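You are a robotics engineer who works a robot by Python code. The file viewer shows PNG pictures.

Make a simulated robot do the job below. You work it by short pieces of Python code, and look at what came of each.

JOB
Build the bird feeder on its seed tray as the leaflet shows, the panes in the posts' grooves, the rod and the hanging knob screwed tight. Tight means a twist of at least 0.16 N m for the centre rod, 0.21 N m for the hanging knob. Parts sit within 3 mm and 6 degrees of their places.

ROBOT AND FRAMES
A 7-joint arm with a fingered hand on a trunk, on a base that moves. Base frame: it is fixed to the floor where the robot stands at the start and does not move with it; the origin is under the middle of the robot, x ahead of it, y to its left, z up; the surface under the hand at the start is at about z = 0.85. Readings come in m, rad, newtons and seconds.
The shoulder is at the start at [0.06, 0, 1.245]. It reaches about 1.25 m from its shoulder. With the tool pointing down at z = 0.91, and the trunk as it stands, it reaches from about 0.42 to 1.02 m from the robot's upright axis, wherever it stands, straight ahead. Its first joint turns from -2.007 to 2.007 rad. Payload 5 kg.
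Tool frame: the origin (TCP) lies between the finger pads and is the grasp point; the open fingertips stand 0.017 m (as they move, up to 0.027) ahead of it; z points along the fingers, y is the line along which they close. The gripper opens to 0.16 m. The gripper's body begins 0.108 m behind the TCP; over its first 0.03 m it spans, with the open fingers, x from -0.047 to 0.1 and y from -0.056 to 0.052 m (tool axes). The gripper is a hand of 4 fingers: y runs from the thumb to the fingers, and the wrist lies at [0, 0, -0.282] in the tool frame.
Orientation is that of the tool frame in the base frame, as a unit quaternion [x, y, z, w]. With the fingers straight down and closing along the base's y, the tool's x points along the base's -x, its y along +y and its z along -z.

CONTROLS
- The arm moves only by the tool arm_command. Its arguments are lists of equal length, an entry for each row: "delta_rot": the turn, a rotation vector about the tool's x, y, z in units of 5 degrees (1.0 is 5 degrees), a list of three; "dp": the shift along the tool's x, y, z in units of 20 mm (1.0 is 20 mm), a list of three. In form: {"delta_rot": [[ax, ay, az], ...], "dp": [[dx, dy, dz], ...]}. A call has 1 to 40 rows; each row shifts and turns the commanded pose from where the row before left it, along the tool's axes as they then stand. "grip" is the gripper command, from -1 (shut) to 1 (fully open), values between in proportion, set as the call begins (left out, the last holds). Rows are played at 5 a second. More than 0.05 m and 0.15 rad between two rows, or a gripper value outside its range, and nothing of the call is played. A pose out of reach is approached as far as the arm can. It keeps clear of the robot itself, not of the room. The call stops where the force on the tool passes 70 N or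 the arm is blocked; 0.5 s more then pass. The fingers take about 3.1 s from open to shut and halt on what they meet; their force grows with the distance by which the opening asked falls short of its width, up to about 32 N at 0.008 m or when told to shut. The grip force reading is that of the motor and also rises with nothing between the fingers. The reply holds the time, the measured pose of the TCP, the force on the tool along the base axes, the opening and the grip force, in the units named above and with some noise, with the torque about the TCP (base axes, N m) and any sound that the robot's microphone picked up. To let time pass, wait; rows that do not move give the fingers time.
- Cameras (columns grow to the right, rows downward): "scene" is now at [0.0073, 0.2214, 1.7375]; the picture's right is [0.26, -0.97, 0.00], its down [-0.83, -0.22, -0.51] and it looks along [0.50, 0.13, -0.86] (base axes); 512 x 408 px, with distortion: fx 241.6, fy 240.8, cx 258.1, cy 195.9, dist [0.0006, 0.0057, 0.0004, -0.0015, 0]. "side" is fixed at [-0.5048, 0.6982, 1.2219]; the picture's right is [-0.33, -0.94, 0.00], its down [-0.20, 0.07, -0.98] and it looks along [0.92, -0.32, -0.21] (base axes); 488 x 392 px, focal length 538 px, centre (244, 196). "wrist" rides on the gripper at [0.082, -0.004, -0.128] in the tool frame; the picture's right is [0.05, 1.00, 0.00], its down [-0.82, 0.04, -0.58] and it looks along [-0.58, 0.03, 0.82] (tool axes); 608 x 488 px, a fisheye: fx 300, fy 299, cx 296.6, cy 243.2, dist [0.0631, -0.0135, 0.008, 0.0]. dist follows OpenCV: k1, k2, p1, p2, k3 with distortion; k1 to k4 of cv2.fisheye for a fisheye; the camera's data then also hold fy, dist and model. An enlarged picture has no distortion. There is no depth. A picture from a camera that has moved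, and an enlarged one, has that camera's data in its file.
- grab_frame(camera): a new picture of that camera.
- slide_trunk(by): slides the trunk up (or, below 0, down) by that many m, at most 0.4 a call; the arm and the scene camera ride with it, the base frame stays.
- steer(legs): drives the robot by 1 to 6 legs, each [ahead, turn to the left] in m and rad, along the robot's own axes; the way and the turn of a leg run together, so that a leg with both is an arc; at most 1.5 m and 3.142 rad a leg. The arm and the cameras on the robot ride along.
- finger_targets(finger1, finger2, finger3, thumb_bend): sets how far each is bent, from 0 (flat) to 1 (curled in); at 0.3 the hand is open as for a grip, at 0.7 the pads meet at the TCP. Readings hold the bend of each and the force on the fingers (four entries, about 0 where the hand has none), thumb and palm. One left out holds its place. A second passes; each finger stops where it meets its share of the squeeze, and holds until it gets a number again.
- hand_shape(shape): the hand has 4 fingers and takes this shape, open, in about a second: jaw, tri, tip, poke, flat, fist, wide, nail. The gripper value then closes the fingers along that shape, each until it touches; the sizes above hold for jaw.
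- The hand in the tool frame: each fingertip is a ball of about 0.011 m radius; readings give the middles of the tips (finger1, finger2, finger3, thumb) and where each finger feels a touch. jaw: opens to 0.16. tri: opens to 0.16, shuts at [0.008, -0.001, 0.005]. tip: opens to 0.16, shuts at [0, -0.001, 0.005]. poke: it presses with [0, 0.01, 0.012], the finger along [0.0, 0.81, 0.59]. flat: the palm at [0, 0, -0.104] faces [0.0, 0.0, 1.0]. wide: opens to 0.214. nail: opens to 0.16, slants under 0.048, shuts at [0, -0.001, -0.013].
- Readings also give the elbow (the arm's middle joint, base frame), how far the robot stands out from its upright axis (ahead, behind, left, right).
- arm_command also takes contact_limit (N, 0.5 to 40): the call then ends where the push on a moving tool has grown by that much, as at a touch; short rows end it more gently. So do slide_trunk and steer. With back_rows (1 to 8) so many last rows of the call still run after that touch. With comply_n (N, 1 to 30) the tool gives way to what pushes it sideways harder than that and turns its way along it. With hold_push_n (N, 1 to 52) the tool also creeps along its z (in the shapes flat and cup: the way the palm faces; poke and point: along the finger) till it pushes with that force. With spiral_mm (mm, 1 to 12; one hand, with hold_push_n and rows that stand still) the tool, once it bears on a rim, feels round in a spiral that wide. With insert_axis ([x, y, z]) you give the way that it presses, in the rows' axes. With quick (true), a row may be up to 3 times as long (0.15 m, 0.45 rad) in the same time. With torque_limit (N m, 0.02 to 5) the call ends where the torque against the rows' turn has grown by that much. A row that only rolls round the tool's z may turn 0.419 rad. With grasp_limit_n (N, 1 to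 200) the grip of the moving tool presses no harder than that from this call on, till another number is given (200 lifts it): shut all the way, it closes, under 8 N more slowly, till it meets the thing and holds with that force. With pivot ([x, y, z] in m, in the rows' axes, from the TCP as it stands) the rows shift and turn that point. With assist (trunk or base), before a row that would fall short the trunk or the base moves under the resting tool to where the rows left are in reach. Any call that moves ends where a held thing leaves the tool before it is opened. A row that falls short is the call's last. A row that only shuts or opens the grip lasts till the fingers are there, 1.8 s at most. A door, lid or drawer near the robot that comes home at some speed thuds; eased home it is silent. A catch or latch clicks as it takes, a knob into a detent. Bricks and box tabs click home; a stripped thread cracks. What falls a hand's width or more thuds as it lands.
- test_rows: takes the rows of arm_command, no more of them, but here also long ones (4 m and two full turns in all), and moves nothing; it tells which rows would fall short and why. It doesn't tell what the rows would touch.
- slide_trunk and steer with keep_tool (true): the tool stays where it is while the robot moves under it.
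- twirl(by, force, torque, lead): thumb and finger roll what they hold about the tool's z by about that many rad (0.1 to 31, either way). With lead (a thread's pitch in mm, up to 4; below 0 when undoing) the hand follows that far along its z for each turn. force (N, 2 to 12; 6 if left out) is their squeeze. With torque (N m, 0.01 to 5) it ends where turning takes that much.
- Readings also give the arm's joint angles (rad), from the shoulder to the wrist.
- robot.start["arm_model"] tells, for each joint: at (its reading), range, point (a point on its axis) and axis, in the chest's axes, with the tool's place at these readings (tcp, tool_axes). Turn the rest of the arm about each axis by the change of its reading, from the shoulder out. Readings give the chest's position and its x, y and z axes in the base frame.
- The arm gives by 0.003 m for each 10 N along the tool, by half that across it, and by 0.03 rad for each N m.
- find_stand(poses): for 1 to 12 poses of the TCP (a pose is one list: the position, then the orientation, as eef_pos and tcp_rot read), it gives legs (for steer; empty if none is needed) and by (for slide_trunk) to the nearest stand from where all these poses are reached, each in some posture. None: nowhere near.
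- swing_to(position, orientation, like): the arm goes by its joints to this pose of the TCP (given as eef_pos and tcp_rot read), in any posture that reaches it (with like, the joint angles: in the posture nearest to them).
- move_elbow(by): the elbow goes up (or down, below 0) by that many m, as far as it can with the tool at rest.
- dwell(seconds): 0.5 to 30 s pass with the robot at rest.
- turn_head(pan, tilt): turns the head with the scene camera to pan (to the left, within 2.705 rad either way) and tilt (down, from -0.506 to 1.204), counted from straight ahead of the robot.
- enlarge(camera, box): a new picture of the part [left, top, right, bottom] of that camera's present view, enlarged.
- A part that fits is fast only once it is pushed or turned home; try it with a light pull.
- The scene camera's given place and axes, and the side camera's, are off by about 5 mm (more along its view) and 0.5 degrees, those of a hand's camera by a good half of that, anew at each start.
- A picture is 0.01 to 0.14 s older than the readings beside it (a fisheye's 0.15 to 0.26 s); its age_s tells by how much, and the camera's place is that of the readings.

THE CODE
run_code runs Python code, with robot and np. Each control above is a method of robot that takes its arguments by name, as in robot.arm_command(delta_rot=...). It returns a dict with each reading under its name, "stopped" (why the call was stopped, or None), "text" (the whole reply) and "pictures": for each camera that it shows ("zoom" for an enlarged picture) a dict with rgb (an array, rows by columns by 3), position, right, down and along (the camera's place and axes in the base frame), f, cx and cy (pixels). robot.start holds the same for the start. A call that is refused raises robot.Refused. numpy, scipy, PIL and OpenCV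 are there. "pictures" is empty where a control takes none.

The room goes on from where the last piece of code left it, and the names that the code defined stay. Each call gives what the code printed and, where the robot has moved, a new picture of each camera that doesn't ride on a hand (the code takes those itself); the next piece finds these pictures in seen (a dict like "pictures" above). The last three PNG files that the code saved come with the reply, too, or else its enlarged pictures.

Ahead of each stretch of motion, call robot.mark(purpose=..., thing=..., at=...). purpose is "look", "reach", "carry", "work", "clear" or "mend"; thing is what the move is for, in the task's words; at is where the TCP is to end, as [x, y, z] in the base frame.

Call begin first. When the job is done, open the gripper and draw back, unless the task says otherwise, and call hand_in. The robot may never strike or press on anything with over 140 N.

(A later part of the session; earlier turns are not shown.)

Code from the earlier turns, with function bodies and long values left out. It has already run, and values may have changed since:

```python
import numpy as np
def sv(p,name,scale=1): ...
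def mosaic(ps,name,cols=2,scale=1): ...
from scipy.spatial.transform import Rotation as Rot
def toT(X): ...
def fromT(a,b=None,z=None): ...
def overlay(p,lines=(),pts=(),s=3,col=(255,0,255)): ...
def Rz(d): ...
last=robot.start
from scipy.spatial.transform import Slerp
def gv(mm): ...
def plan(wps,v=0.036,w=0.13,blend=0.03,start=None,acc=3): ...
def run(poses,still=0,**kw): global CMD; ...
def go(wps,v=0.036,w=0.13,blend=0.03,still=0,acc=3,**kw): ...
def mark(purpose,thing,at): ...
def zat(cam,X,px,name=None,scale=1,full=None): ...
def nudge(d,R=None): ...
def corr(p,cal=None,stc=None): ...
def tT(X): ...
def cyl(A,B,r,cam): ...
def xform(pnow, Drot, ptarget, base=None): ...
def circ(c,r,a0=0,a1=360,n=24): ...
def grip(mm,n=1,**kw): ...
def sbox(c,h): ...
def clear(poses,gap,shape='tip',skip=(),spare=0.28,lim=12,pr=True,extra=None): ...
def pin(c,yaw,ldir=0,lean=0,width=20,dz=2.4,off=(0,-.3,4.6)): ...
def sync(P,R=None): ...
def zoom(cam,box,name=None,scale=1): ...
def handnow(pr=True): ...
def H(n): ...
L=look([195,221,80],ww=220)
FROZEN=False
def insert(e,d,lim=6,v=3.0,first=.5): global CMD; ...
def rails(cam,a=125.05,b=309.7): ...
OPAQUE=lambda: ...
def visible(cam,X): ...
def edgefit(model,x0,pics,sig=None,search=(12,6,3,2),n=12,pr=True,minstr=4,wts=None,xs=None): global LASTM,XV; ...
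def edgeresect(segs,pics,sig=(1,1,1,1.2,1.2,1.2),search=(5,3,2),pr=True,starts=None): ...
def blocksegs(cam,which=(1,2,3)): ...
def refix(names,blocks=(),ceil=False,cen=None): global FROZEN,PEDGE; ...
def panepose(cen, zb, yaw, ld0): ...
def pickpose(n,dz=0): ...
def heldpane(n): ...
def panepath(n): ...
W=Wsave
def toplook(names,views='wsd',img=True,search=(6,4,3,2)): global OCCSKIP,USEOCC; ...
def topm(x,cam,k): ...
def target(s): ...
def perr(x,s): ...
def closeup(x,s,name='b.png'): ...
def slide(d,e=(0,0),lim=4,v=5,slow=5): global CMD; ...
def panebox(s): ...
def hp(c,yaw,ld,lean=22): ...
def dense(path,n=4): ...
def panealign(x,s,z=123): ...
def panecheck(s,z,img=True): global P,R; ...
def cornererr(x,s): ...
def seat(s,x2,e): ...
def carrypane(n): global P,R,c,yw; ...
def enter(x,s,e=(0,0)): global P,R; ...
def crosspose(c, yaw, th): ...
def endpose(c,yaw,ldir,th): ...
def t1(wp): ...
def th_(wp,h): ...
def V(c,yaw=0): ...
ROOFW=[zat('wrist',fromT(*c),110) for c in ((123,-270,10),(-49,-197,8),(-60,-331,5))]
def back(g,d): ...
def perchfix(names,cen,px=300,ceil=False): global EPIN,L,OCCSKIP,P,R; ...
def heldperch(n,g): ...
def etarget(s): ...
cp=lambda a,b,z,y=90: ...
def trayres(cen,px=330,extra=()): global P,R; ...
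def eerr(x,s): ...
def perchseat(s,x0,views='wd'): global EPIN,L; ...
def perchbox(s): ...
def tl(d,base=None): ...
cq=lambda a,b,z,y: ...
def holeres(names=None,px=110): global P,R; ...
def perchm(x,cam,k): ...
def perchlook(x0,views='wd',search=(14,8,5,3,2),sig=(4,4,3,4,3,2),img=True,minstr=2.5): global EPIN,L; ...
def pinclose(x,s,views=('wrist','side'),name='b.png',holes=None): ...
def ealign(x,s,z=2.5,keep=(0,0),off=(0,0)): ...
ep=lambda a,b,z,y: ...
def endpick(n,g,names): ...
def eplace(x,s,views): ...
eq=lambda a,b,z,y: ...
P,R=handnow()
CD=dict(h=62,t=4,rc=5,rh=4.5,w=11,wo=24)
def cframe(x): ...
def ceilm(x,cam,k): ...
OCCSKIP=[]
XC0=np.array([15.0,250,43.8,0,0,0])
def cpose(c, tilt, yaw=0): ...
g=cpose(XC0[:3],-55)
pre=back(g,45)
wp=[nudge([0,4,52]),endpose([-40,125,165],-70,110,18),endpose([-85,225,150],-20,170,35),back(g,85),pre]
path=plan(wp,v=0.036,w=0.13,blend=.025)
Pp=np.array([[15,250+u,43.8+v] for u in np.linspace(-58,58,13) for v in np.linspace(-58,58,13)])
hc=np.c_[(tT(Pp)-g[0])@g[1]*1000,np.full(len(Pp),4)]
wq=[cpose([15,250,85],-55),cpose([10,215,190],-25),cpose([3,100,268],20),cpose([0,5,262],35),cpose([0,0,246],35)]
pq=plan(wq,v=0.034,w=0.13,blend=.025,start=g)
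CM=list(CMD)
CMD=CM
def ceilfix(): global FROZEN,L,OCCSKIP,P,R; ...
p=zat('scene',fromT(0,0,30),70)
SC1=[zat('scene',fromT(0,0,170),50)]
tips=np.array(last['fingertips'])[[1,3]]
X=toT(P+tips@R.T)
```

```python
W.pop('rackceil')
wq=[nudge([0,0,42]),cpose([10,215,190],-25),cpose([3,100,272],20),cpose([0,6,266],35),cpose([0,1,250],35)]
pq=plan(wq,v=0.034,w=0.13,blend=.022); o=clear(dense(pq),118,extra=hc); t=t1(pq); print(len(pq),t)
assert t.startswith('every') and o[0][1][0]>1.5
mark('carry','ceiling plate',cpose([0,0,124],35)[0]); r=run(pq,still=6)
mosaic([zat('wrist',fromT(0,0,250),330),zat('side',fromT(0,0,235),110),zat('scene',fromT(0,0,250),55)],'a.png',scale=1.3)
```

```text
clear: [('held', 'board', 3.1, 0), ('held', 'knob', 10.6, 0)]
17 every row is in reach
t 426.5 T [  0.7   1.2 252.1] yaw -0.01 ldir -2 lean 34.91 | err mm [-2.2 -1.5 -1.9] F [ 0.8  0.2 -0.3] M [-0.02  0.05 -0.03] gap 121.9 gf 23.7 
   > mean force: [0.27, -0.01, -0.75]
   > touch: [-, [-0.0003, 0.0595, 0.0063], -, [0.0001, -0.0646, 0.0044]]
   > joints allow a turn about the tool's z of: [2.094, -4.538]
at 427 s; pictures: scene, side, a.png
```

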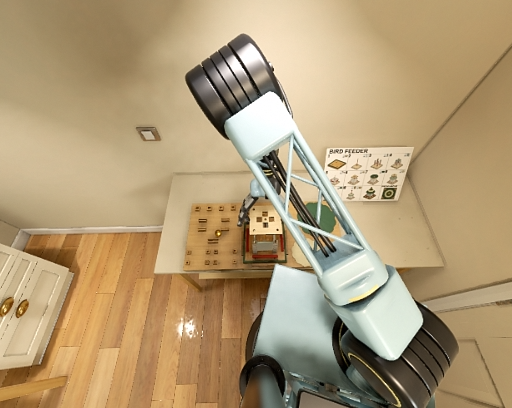

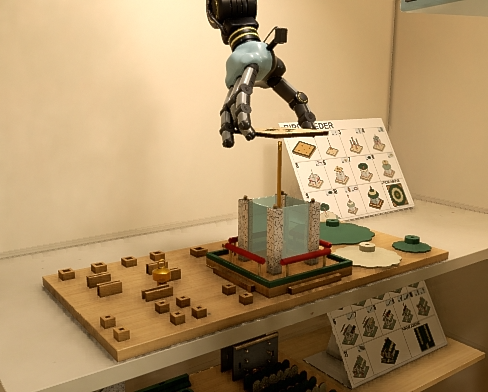

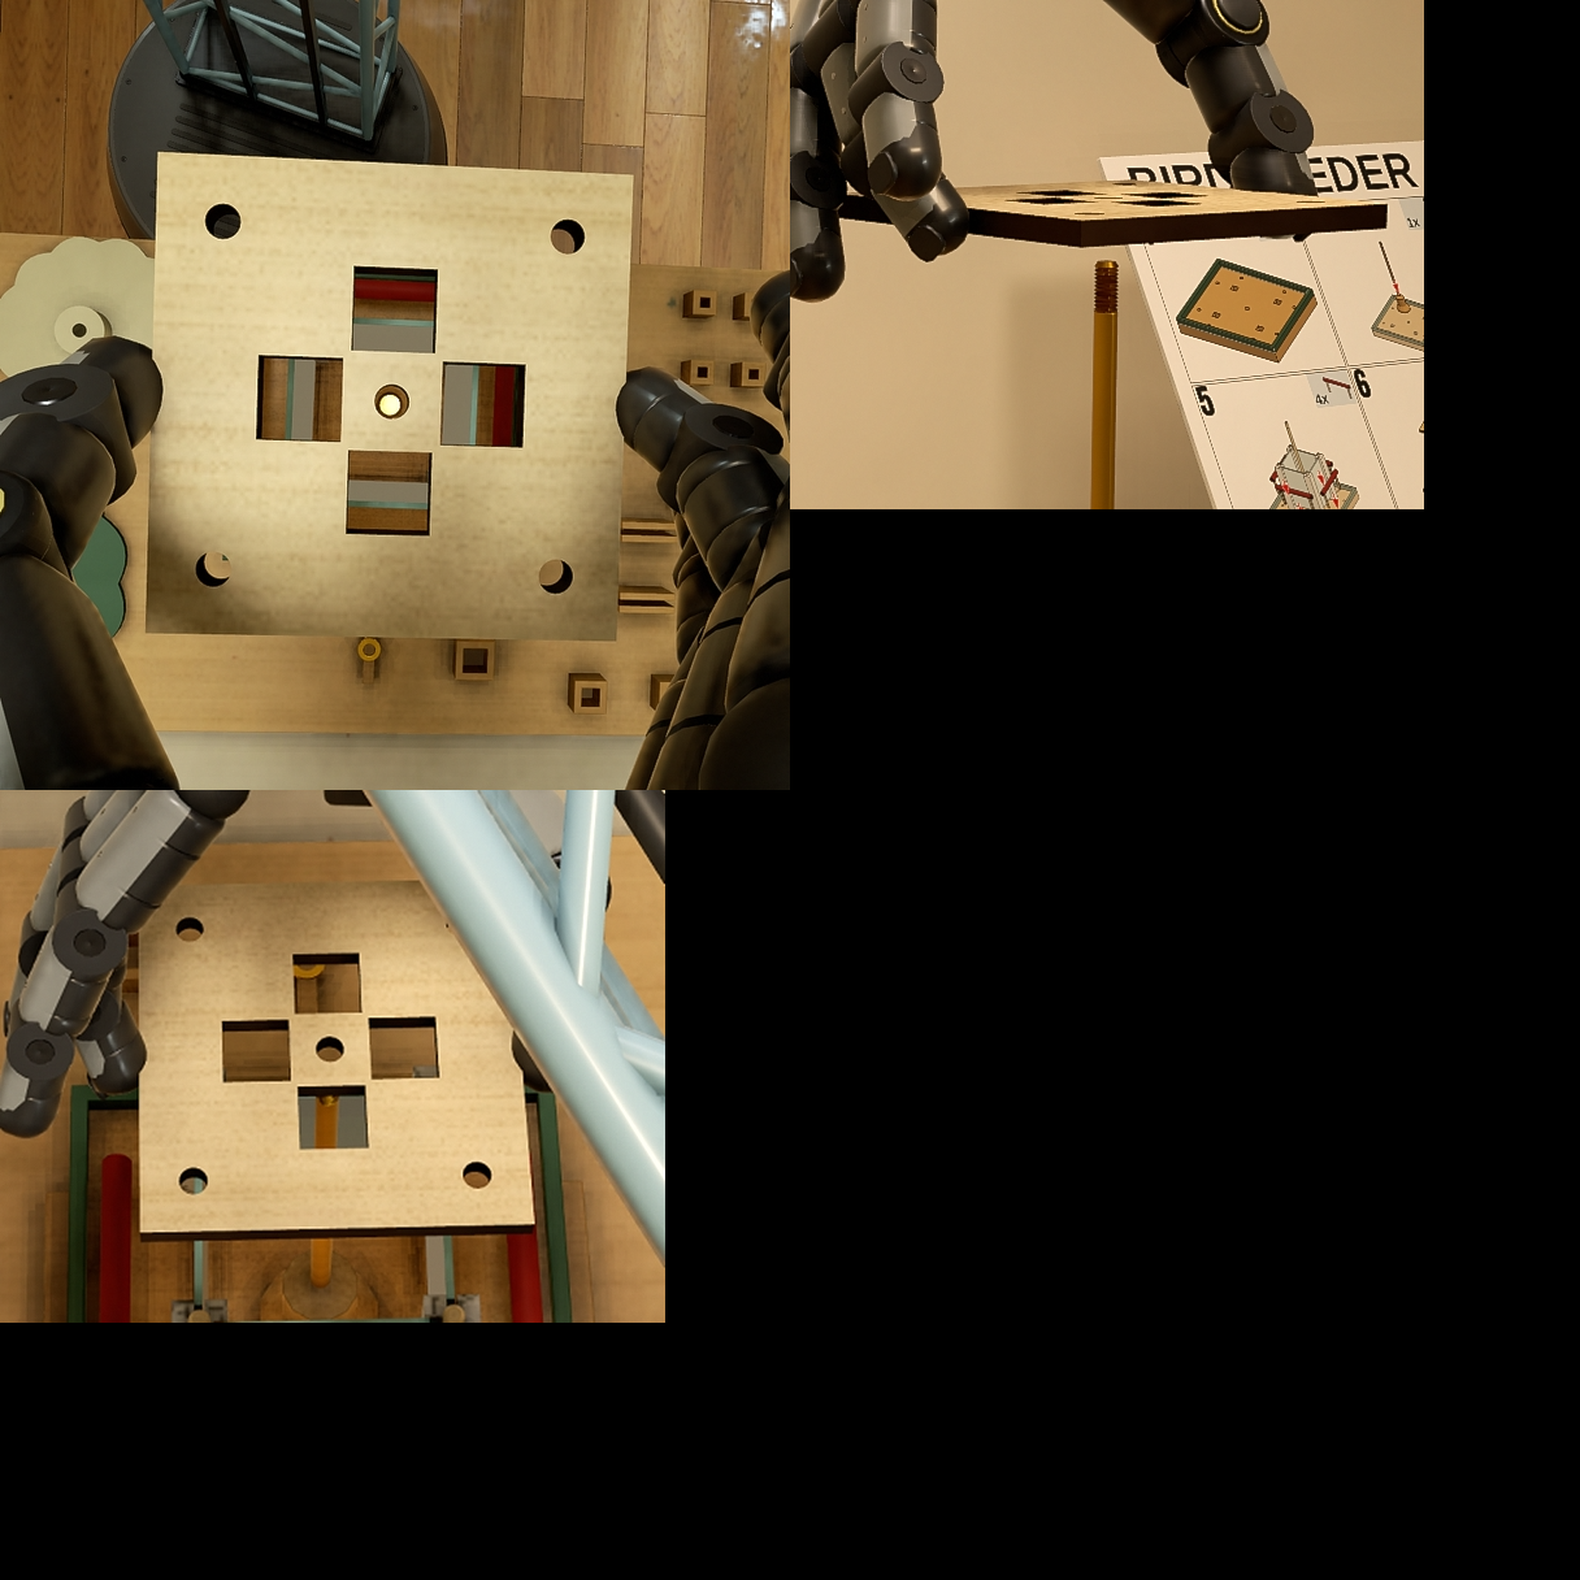

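```python
CM0=np.eye(3)
def rodtm(x,cam,k):
    f=lambda z:np.array([x[0]+(x[2]-x[0])*(z-20)/212,x[1]+(x[3]-x[1])*(z-20)/212,z])
    return cyl(f(135),f(175),x[4],cam)+cyl(f(175),f(212),x[4],cam)+cyl(f(50),f(110),x[4],cam)
OCCSKIP=['rod']; pd=zat('side',fromT(0,0,160),140)
ROD=edgefit(rodtm,[0.05,.32,0,.3,4],SC1+[pd],sig=[.3,.3,2,2,.3],search=(8,5,3,2)); OCCSKIP=[]
def ceillook(x0,views='sd',img=True,search=(14,8,5,3,2)):
    global L
    L=[]
    if 's' in views: L.append(zat('scene',fromT(*x0[:3]),55))
    if 'd' in views: L.append(zat('side',fromT(*x0[:3]),120))
    x=edgefit(ceilm,x0,L,sig=[3,3,3,2,2,1],search=search,n=4)
    return x
def wristto(x):
    # pin the wrist camera to the plate's pose
    global FROZEN,P,R
    Lw=[zat('wrist',fromT(*x[:3]),330)]; FROZEN=True
    edgeresect(lambda cam:ceilm(x,cam,0),Lw,sig=(2,2,2,6,6,4),search=(10,6,4,3,2),starts=[(0,0,0),(1.5,0,0),(-1.5,0,0)]); FROZEN=False; P,R=handnow(); return Lw
x=ceillook([0,0,250,0,0,0]); Lw=wristto(x)
pz=zat('wrist',fromT(0,0,240),60); cc,M=cframe(x)
ims=[overlay(p,[tT(np.array(S)) for S in ceilm(x,toT(corr(p)['position']),0)+rodtm(ROD,toT(corr(p)['position']),0)],s=1.3) for p in L+Lw]
ims.append(overlay(pz,[tT(np.array(S)) for S in circ([ROD[2],ROD[3],232],3)+circ(cc+M@[0,0,3.9],4.3)+circ(cc+M@[0,0,-3.9],4.3)],s=1.3))
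mosaic(ims,'a.png')
```

```text
fit [0.05 0.54 0.13 0.55 3.69] sd [0.29 0.14 0.25 0.12 0.05] n [72, 48] med px 0.13 inl 118
fit [  0.6    0.2  248.05   0.49   0.44   0.15] sd [0.05 0.05 0.08 0.08 0.07 0.06] n [253, 52] med px 0.11 inl 285
fit [ 1.56  1.37  0.39  0.73 -1.    0.09] sd [0.03 0.03 0.05 1.38 1.39 0.42] n [796] med px 0.18 inl 769
  true hand [  2.14   2.62 251.71] yaw -0.05 ldir -2 lean 34.89 | cam-read [  0.58   1.25 251.32] | cmd [  2.82   2.73 254.03] yaw -0.25 ldir -1 lean 35.01
at 427 s; pictures: a.png
```

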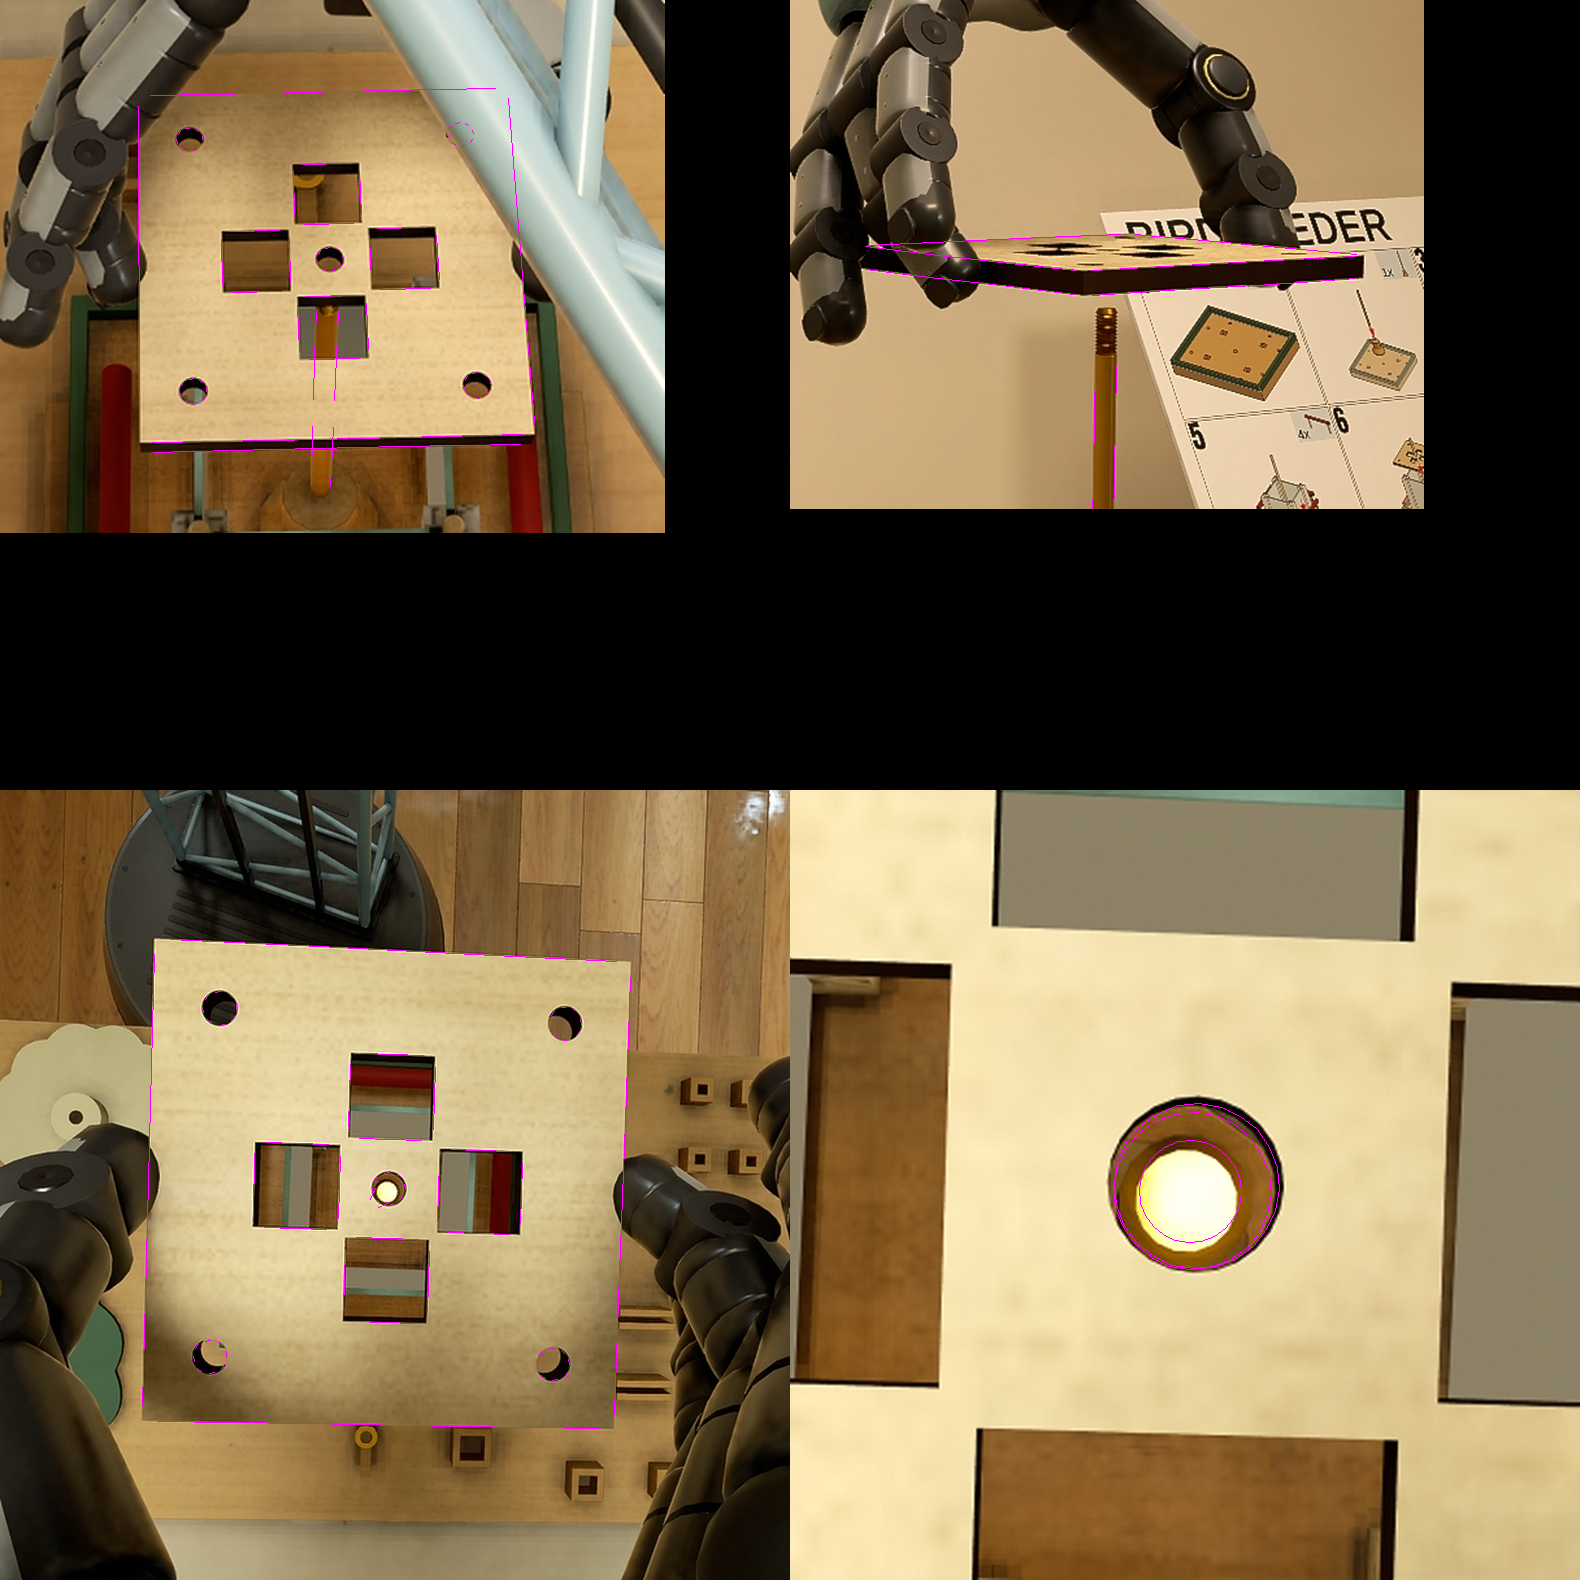

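```python
CD.update(rc=4.5,rh=4.5); sync(P)
D=Rz(-0.31)@M.T
gA=nudge([0.2,0.15,-26]); gB=xform(cc,D,[0.35,0.35,133.5])
def lerp(a,b,t): return (a[0]*(1-t)+b[0]*t, Slerp([0,1],Rot.from_matrix([a[1],b[1]]))(t).as_matrix())
b0=tuple(CMD)
ps=[lerp(b0,gA,t) for t in (.12,.27,.40,.5,.6,.7,.85,1)]+[lerp(gA,gB,t) for t in np.linspace(0,1,19)[1:]]
r=run(ps,contact_limit=3.5)
if not r['stopped']: r=run([],still=3)
z=toT(CMD[0])[2]-3.7
x=ceillook([0.3,0.3,z,0,0,-.3]); Lw=wristto(x); cc,M=cframe(x)
ims=[overlay(p,[tT(np.array(S)) for S in ceilm(x,toT(corr(p)['position']),0)],s=1.3) for p in L+Lw]
mosaic(ims,'a.png')
```

```text
t 432.2 T [  0.9   2.7 135.7] yaw -0.64 ldir -2 lean 34.46 | err mm [-1.  -0.1 -1.4] F [ 0.5 -0.  -0.9] M [-0.01 -0.02  0.02] gap 121.2 gf 24.2 
   > touch: [-, [-0.0003, 0.0591, 0.0052], -, [0.0003, -0.0649, 0.0037]]
   > joints allow a turn about the tool's z of: [1.92, -4.538]
t 433.0 T [  0.1   1.9 137.5] yaw -0.64 ldir -2 lean 34.46 | err mm [-1.7 -0.9  0.4] F [ 0.  -0.6 -0.4] M [-0.   -0.01 -0.02] gap 121.2 gf 23.7 
   > mean force: [-0.1, -0.22, -0.23]
   > touch: [-, [-0.0005, 0.0593, 0.0057], -, [0.0008, -0.0649, 0.0035]]
   > joints allow a turn about the tool's z of: [1.92, -4.538]
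fit [ -0.27   0.51 133.12   0.02   0.07  -0.39] sd [0.07 0.06 0.08 0.09 0.08 0.08] n [254, 52] med px 0.23 inl 272
fit [ 0.93 -0.22  0.83 -0.93 -2.02  1.38] sd [0.03 0.03 0.06 1.48 1.49 0.45] n [725] med px 0.26 inl 724
  true hand [  1.17   2.96 136.66] yaw -0.69 ldir -2 lean 34.45 | cam-read [  0.24   3.18 135.83] | cmd [  1.88   2.79 137.15] yaw -0.86 ldir -1 lean 34.56
at 433 s; pictures: scene, side, a.png
```

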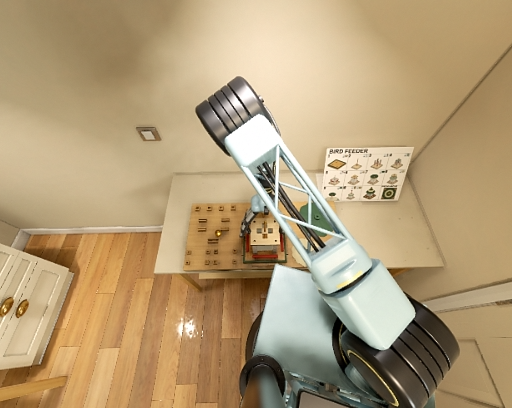

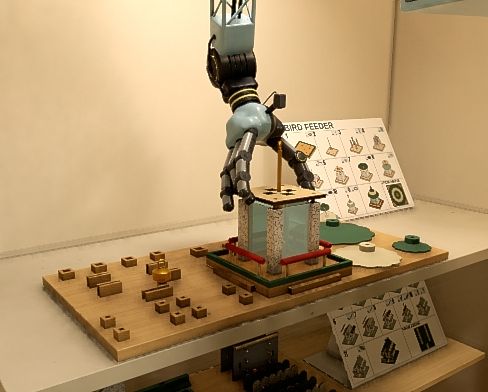

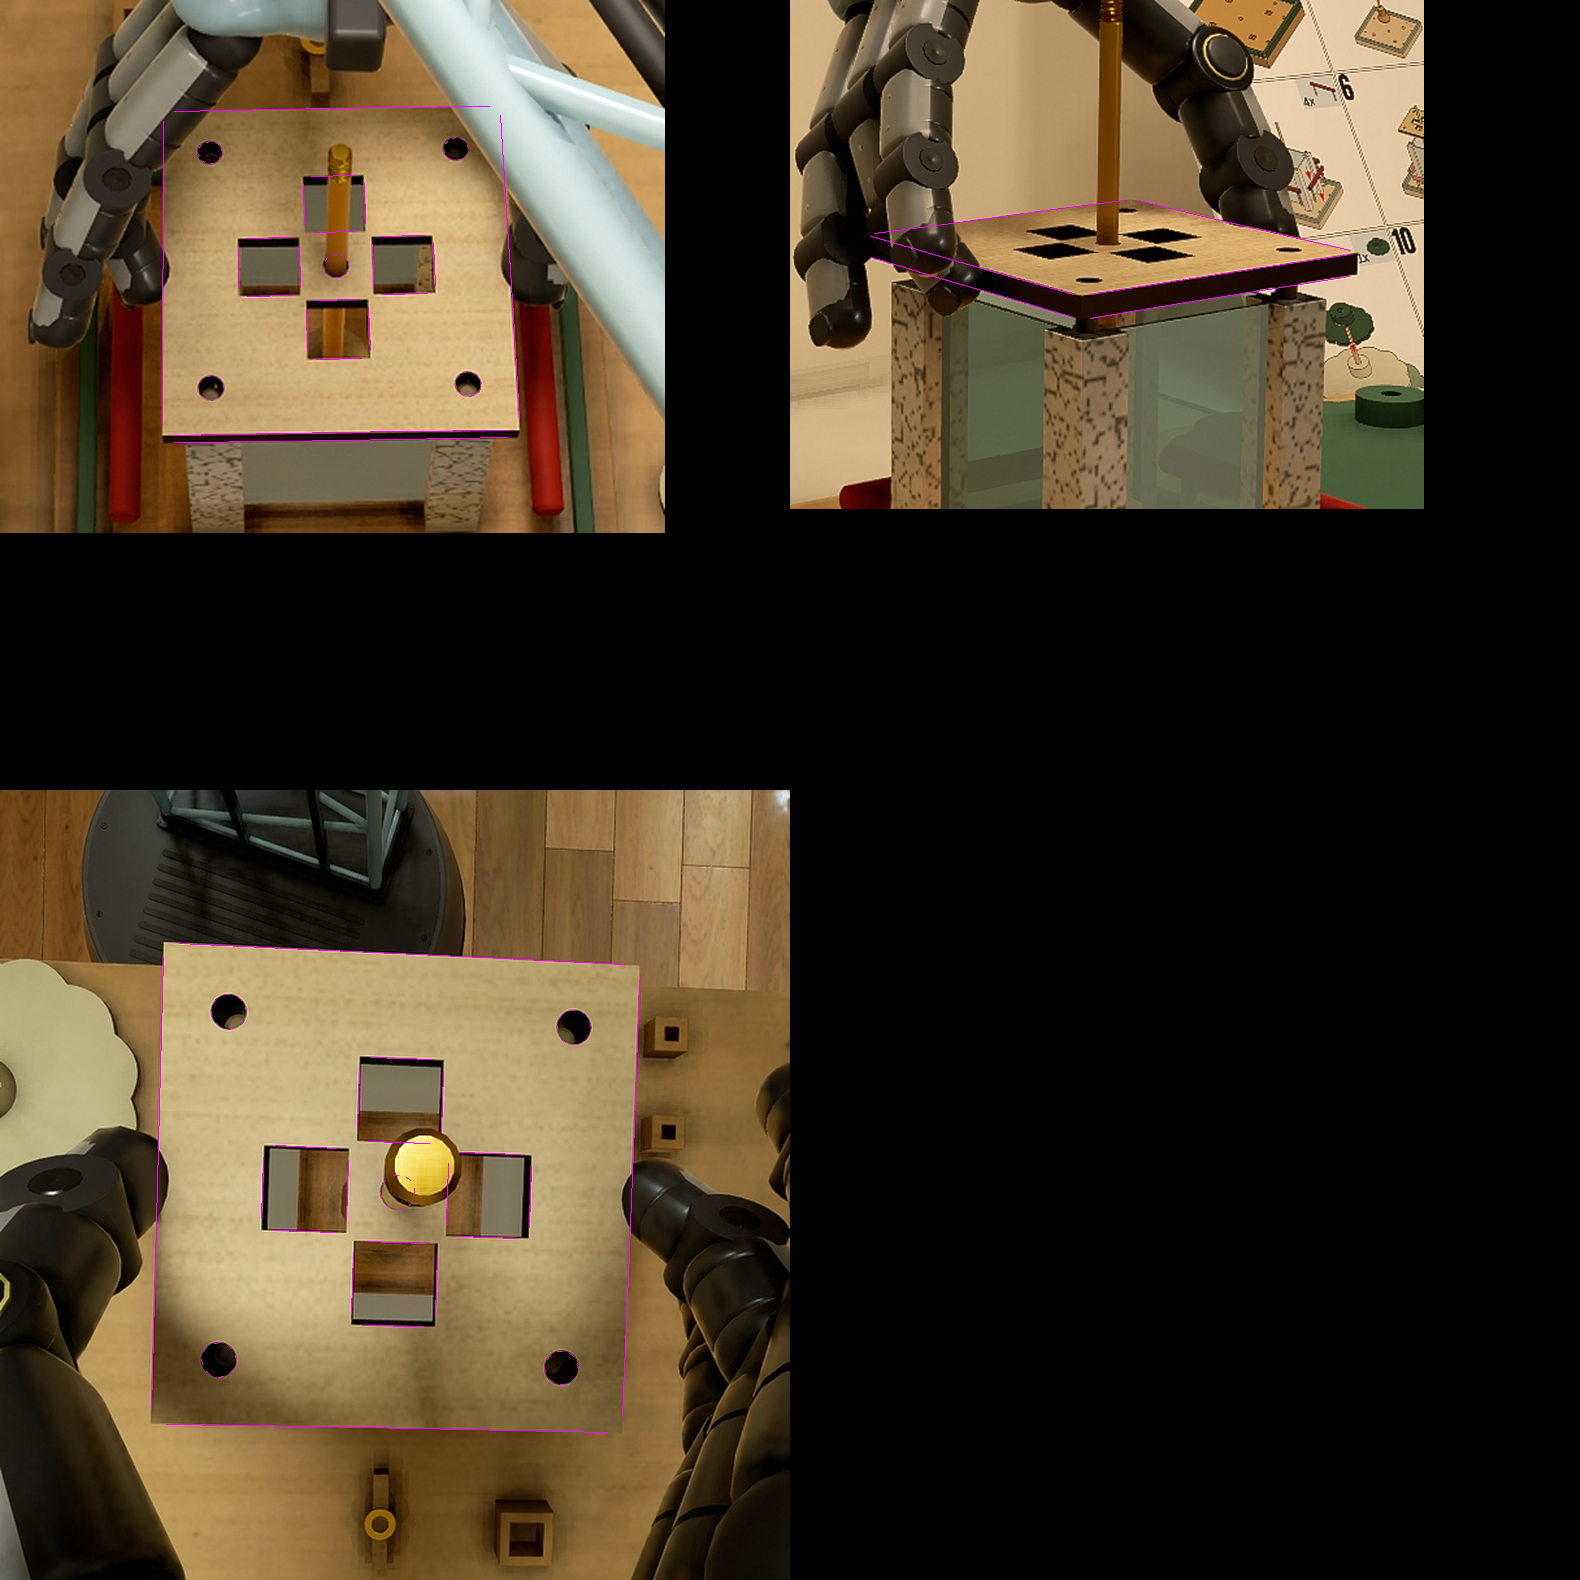

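```python
sync(P); r=insert([-0.35,0.05],12,lim=6,v=1.6); r=run([],still=2)
x=ceillook([0.1,0.4,124,0,0,-.3]); Lw=wristto(x); cc,M=cframe(x)
ims=[overlay(p,[],s=1.3) for p in L+Lw]+[overlay(zat('side',fromT(-45,45,122),50),[],s=1.3)]
mosaic(ims,'a.png')
```

```text
t 435.8 T [  0.4   2.5 127.8] yaw -0.76 ldir -1 lean 34.48 | err mm [0. 0. 0.] F [ 0.1 -0.6  2.4] M [ 0.    0.   -0.02] gap 120.8 gf 24.0 STOP: stopped in row 10: the force on the tool changed by as much as was asked; the commanded pose now lies on the row's line, as far along as the tool got
   > touch: [-, [0.0, 0.0589, 0.0058], -, [-0.0006, -0.0643, 0.0047]]
   > joints allow a turn about the tool's z of: [1.92, -4.538]
   > stopped in row 10: the force on the tool changed by as much as was asked; the commanded pose now lies on the row's line, as far along as the tool got
   went down 9.7
t 436.3 T [  1.    2.4 127.9] yaw -0.76 ldir -2 lean 34.46 | err mm [-0.5 -0.5  1. ] F [0.8 0.6 1.5] M [-0.06 -0.01  0.02] gap 120.8 gf 24.1 
   > mean force: [-0.31, 0.05, 1.72]
   > touch: [-, [0.0, 0.0583, 0.0065], -, [0.0001, -0.0645, 0.0038]]
   > joints allow a turn about the tool's z of: [1.92, -4.538]
fit [  0.08   0.38 123.88  -0.07  -0.01  -0.42] sd [0.06 0.05 0.09 0.09 0.08 0.07] n [254, 50] med px 0.22 inl 297
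fit [ 0.1   0.23 -0.28  0.19 -2.33 -0.49] sd [0.03 0.03 0.05 1.44 1.45 0.42] n [740] med px 0.23 inl 738
  true hand [  1.44   2.84 127.24] yaw -0.72 ldir -1 lean 34.43 | cam-read [  1.34   2.61 127.52] | cmd [  1.52   2.91 126.96] yaw -0.86 ldir -1 lean 34.56
at 436 s; pictures: scene, side, a.png
```

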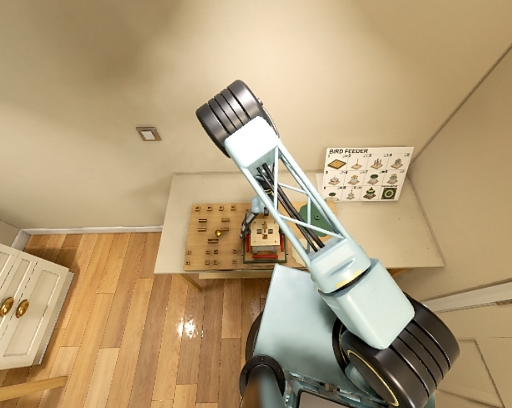

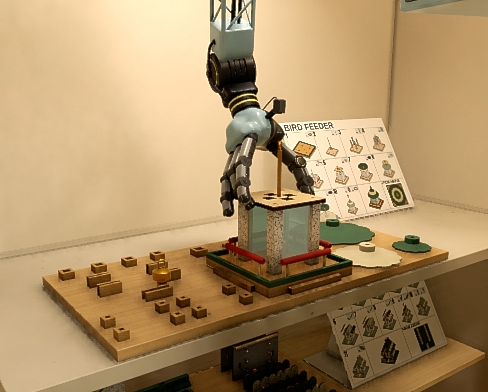

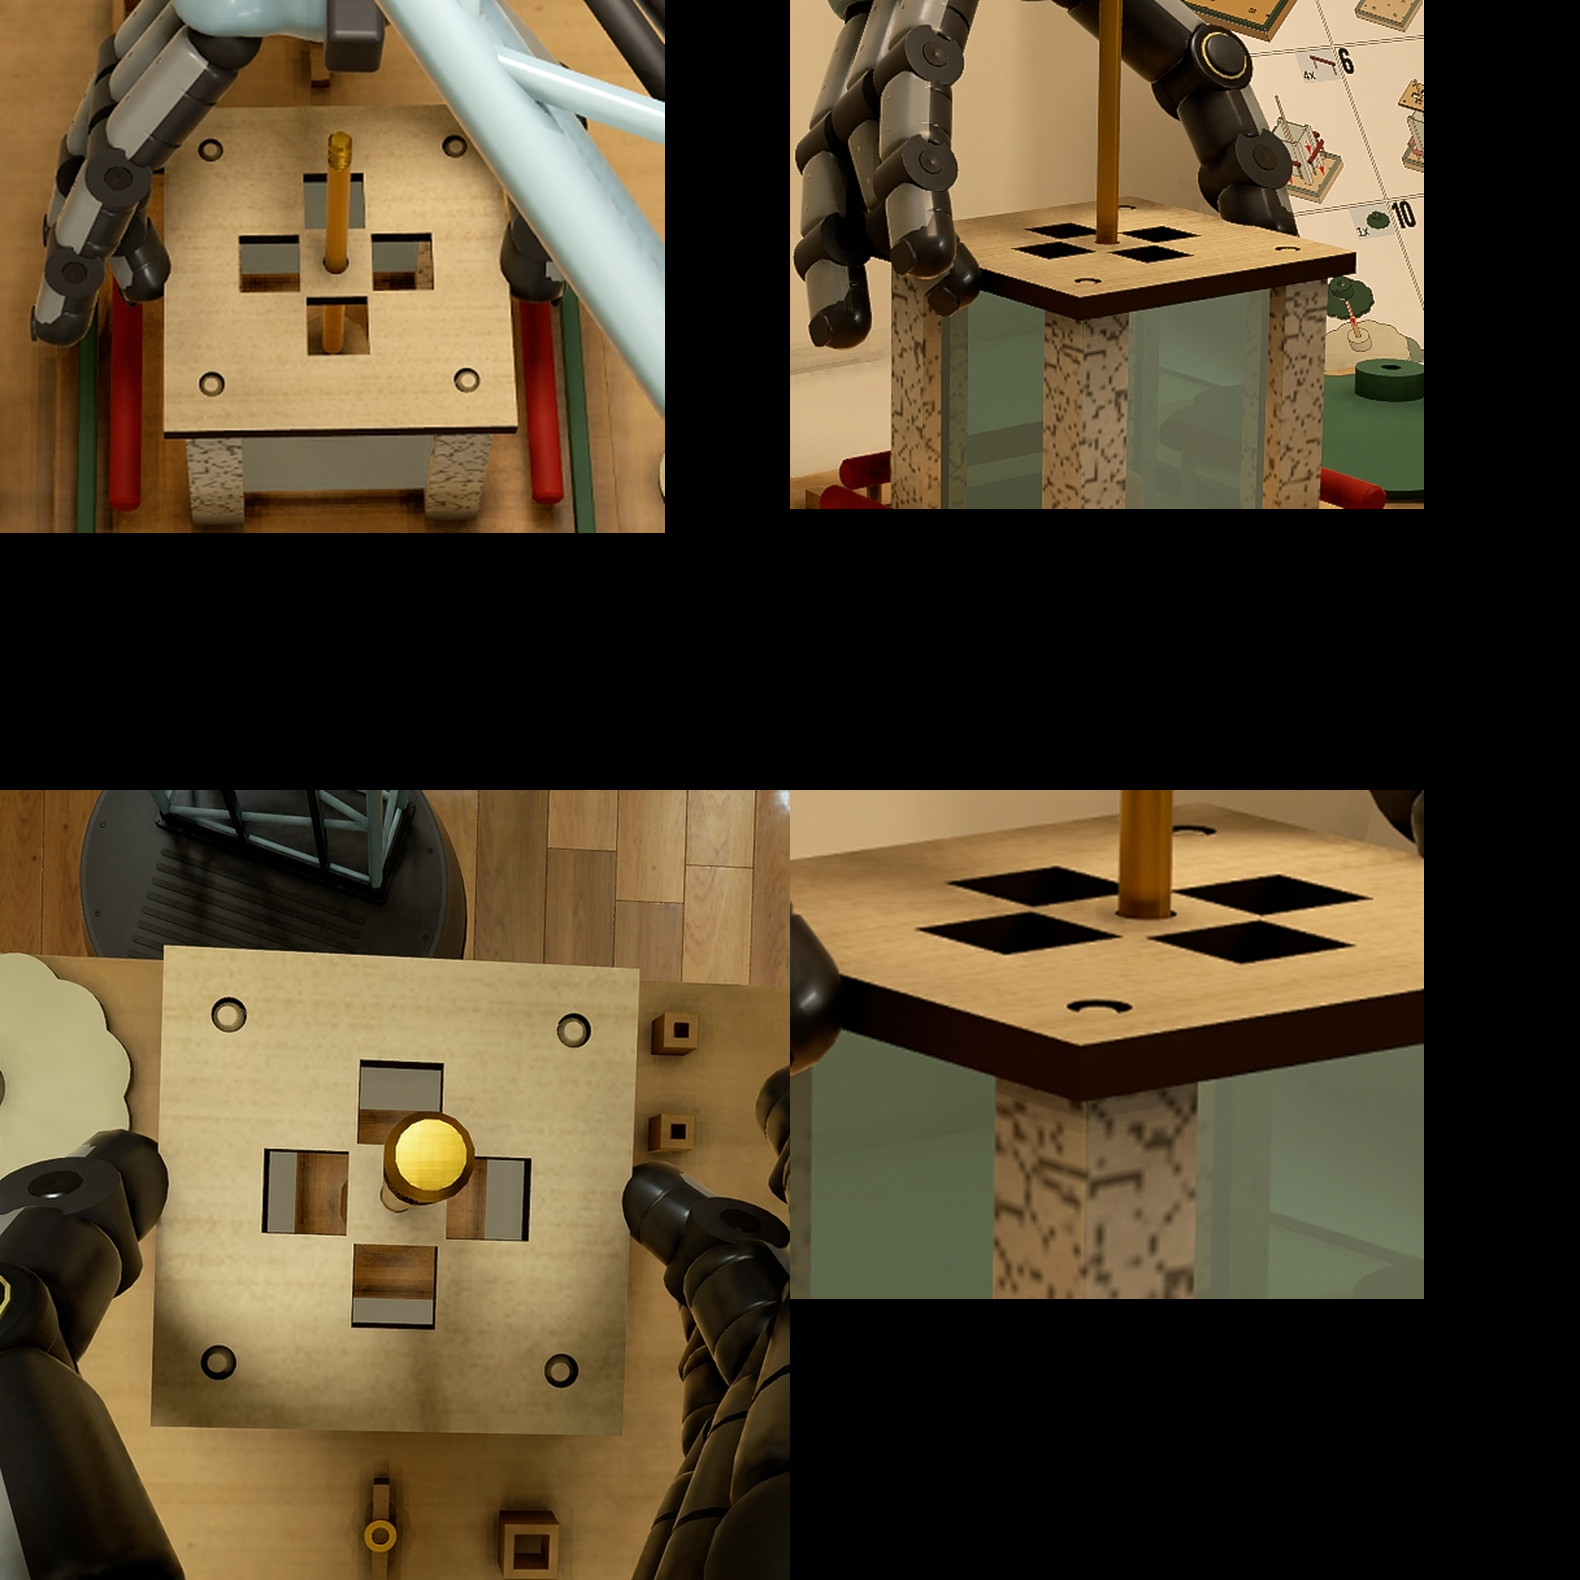

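```python
W['ceil']=sbox([0,0.4,124],[62,62,4])
p1=zoom('side',[300,150,420,225]); p2=zoom('side',[320,205,450,275]); 
mosaic([p1,p2]+ROOFW[:2],'a.png',scale=1.4)
mosaic([zoom('side',[350,160,415,212]),zoom('side',[305,175,370,227])],'b.png',scale=1.8)
```

```text
at 436 s; pictures: a.png, b.png
```

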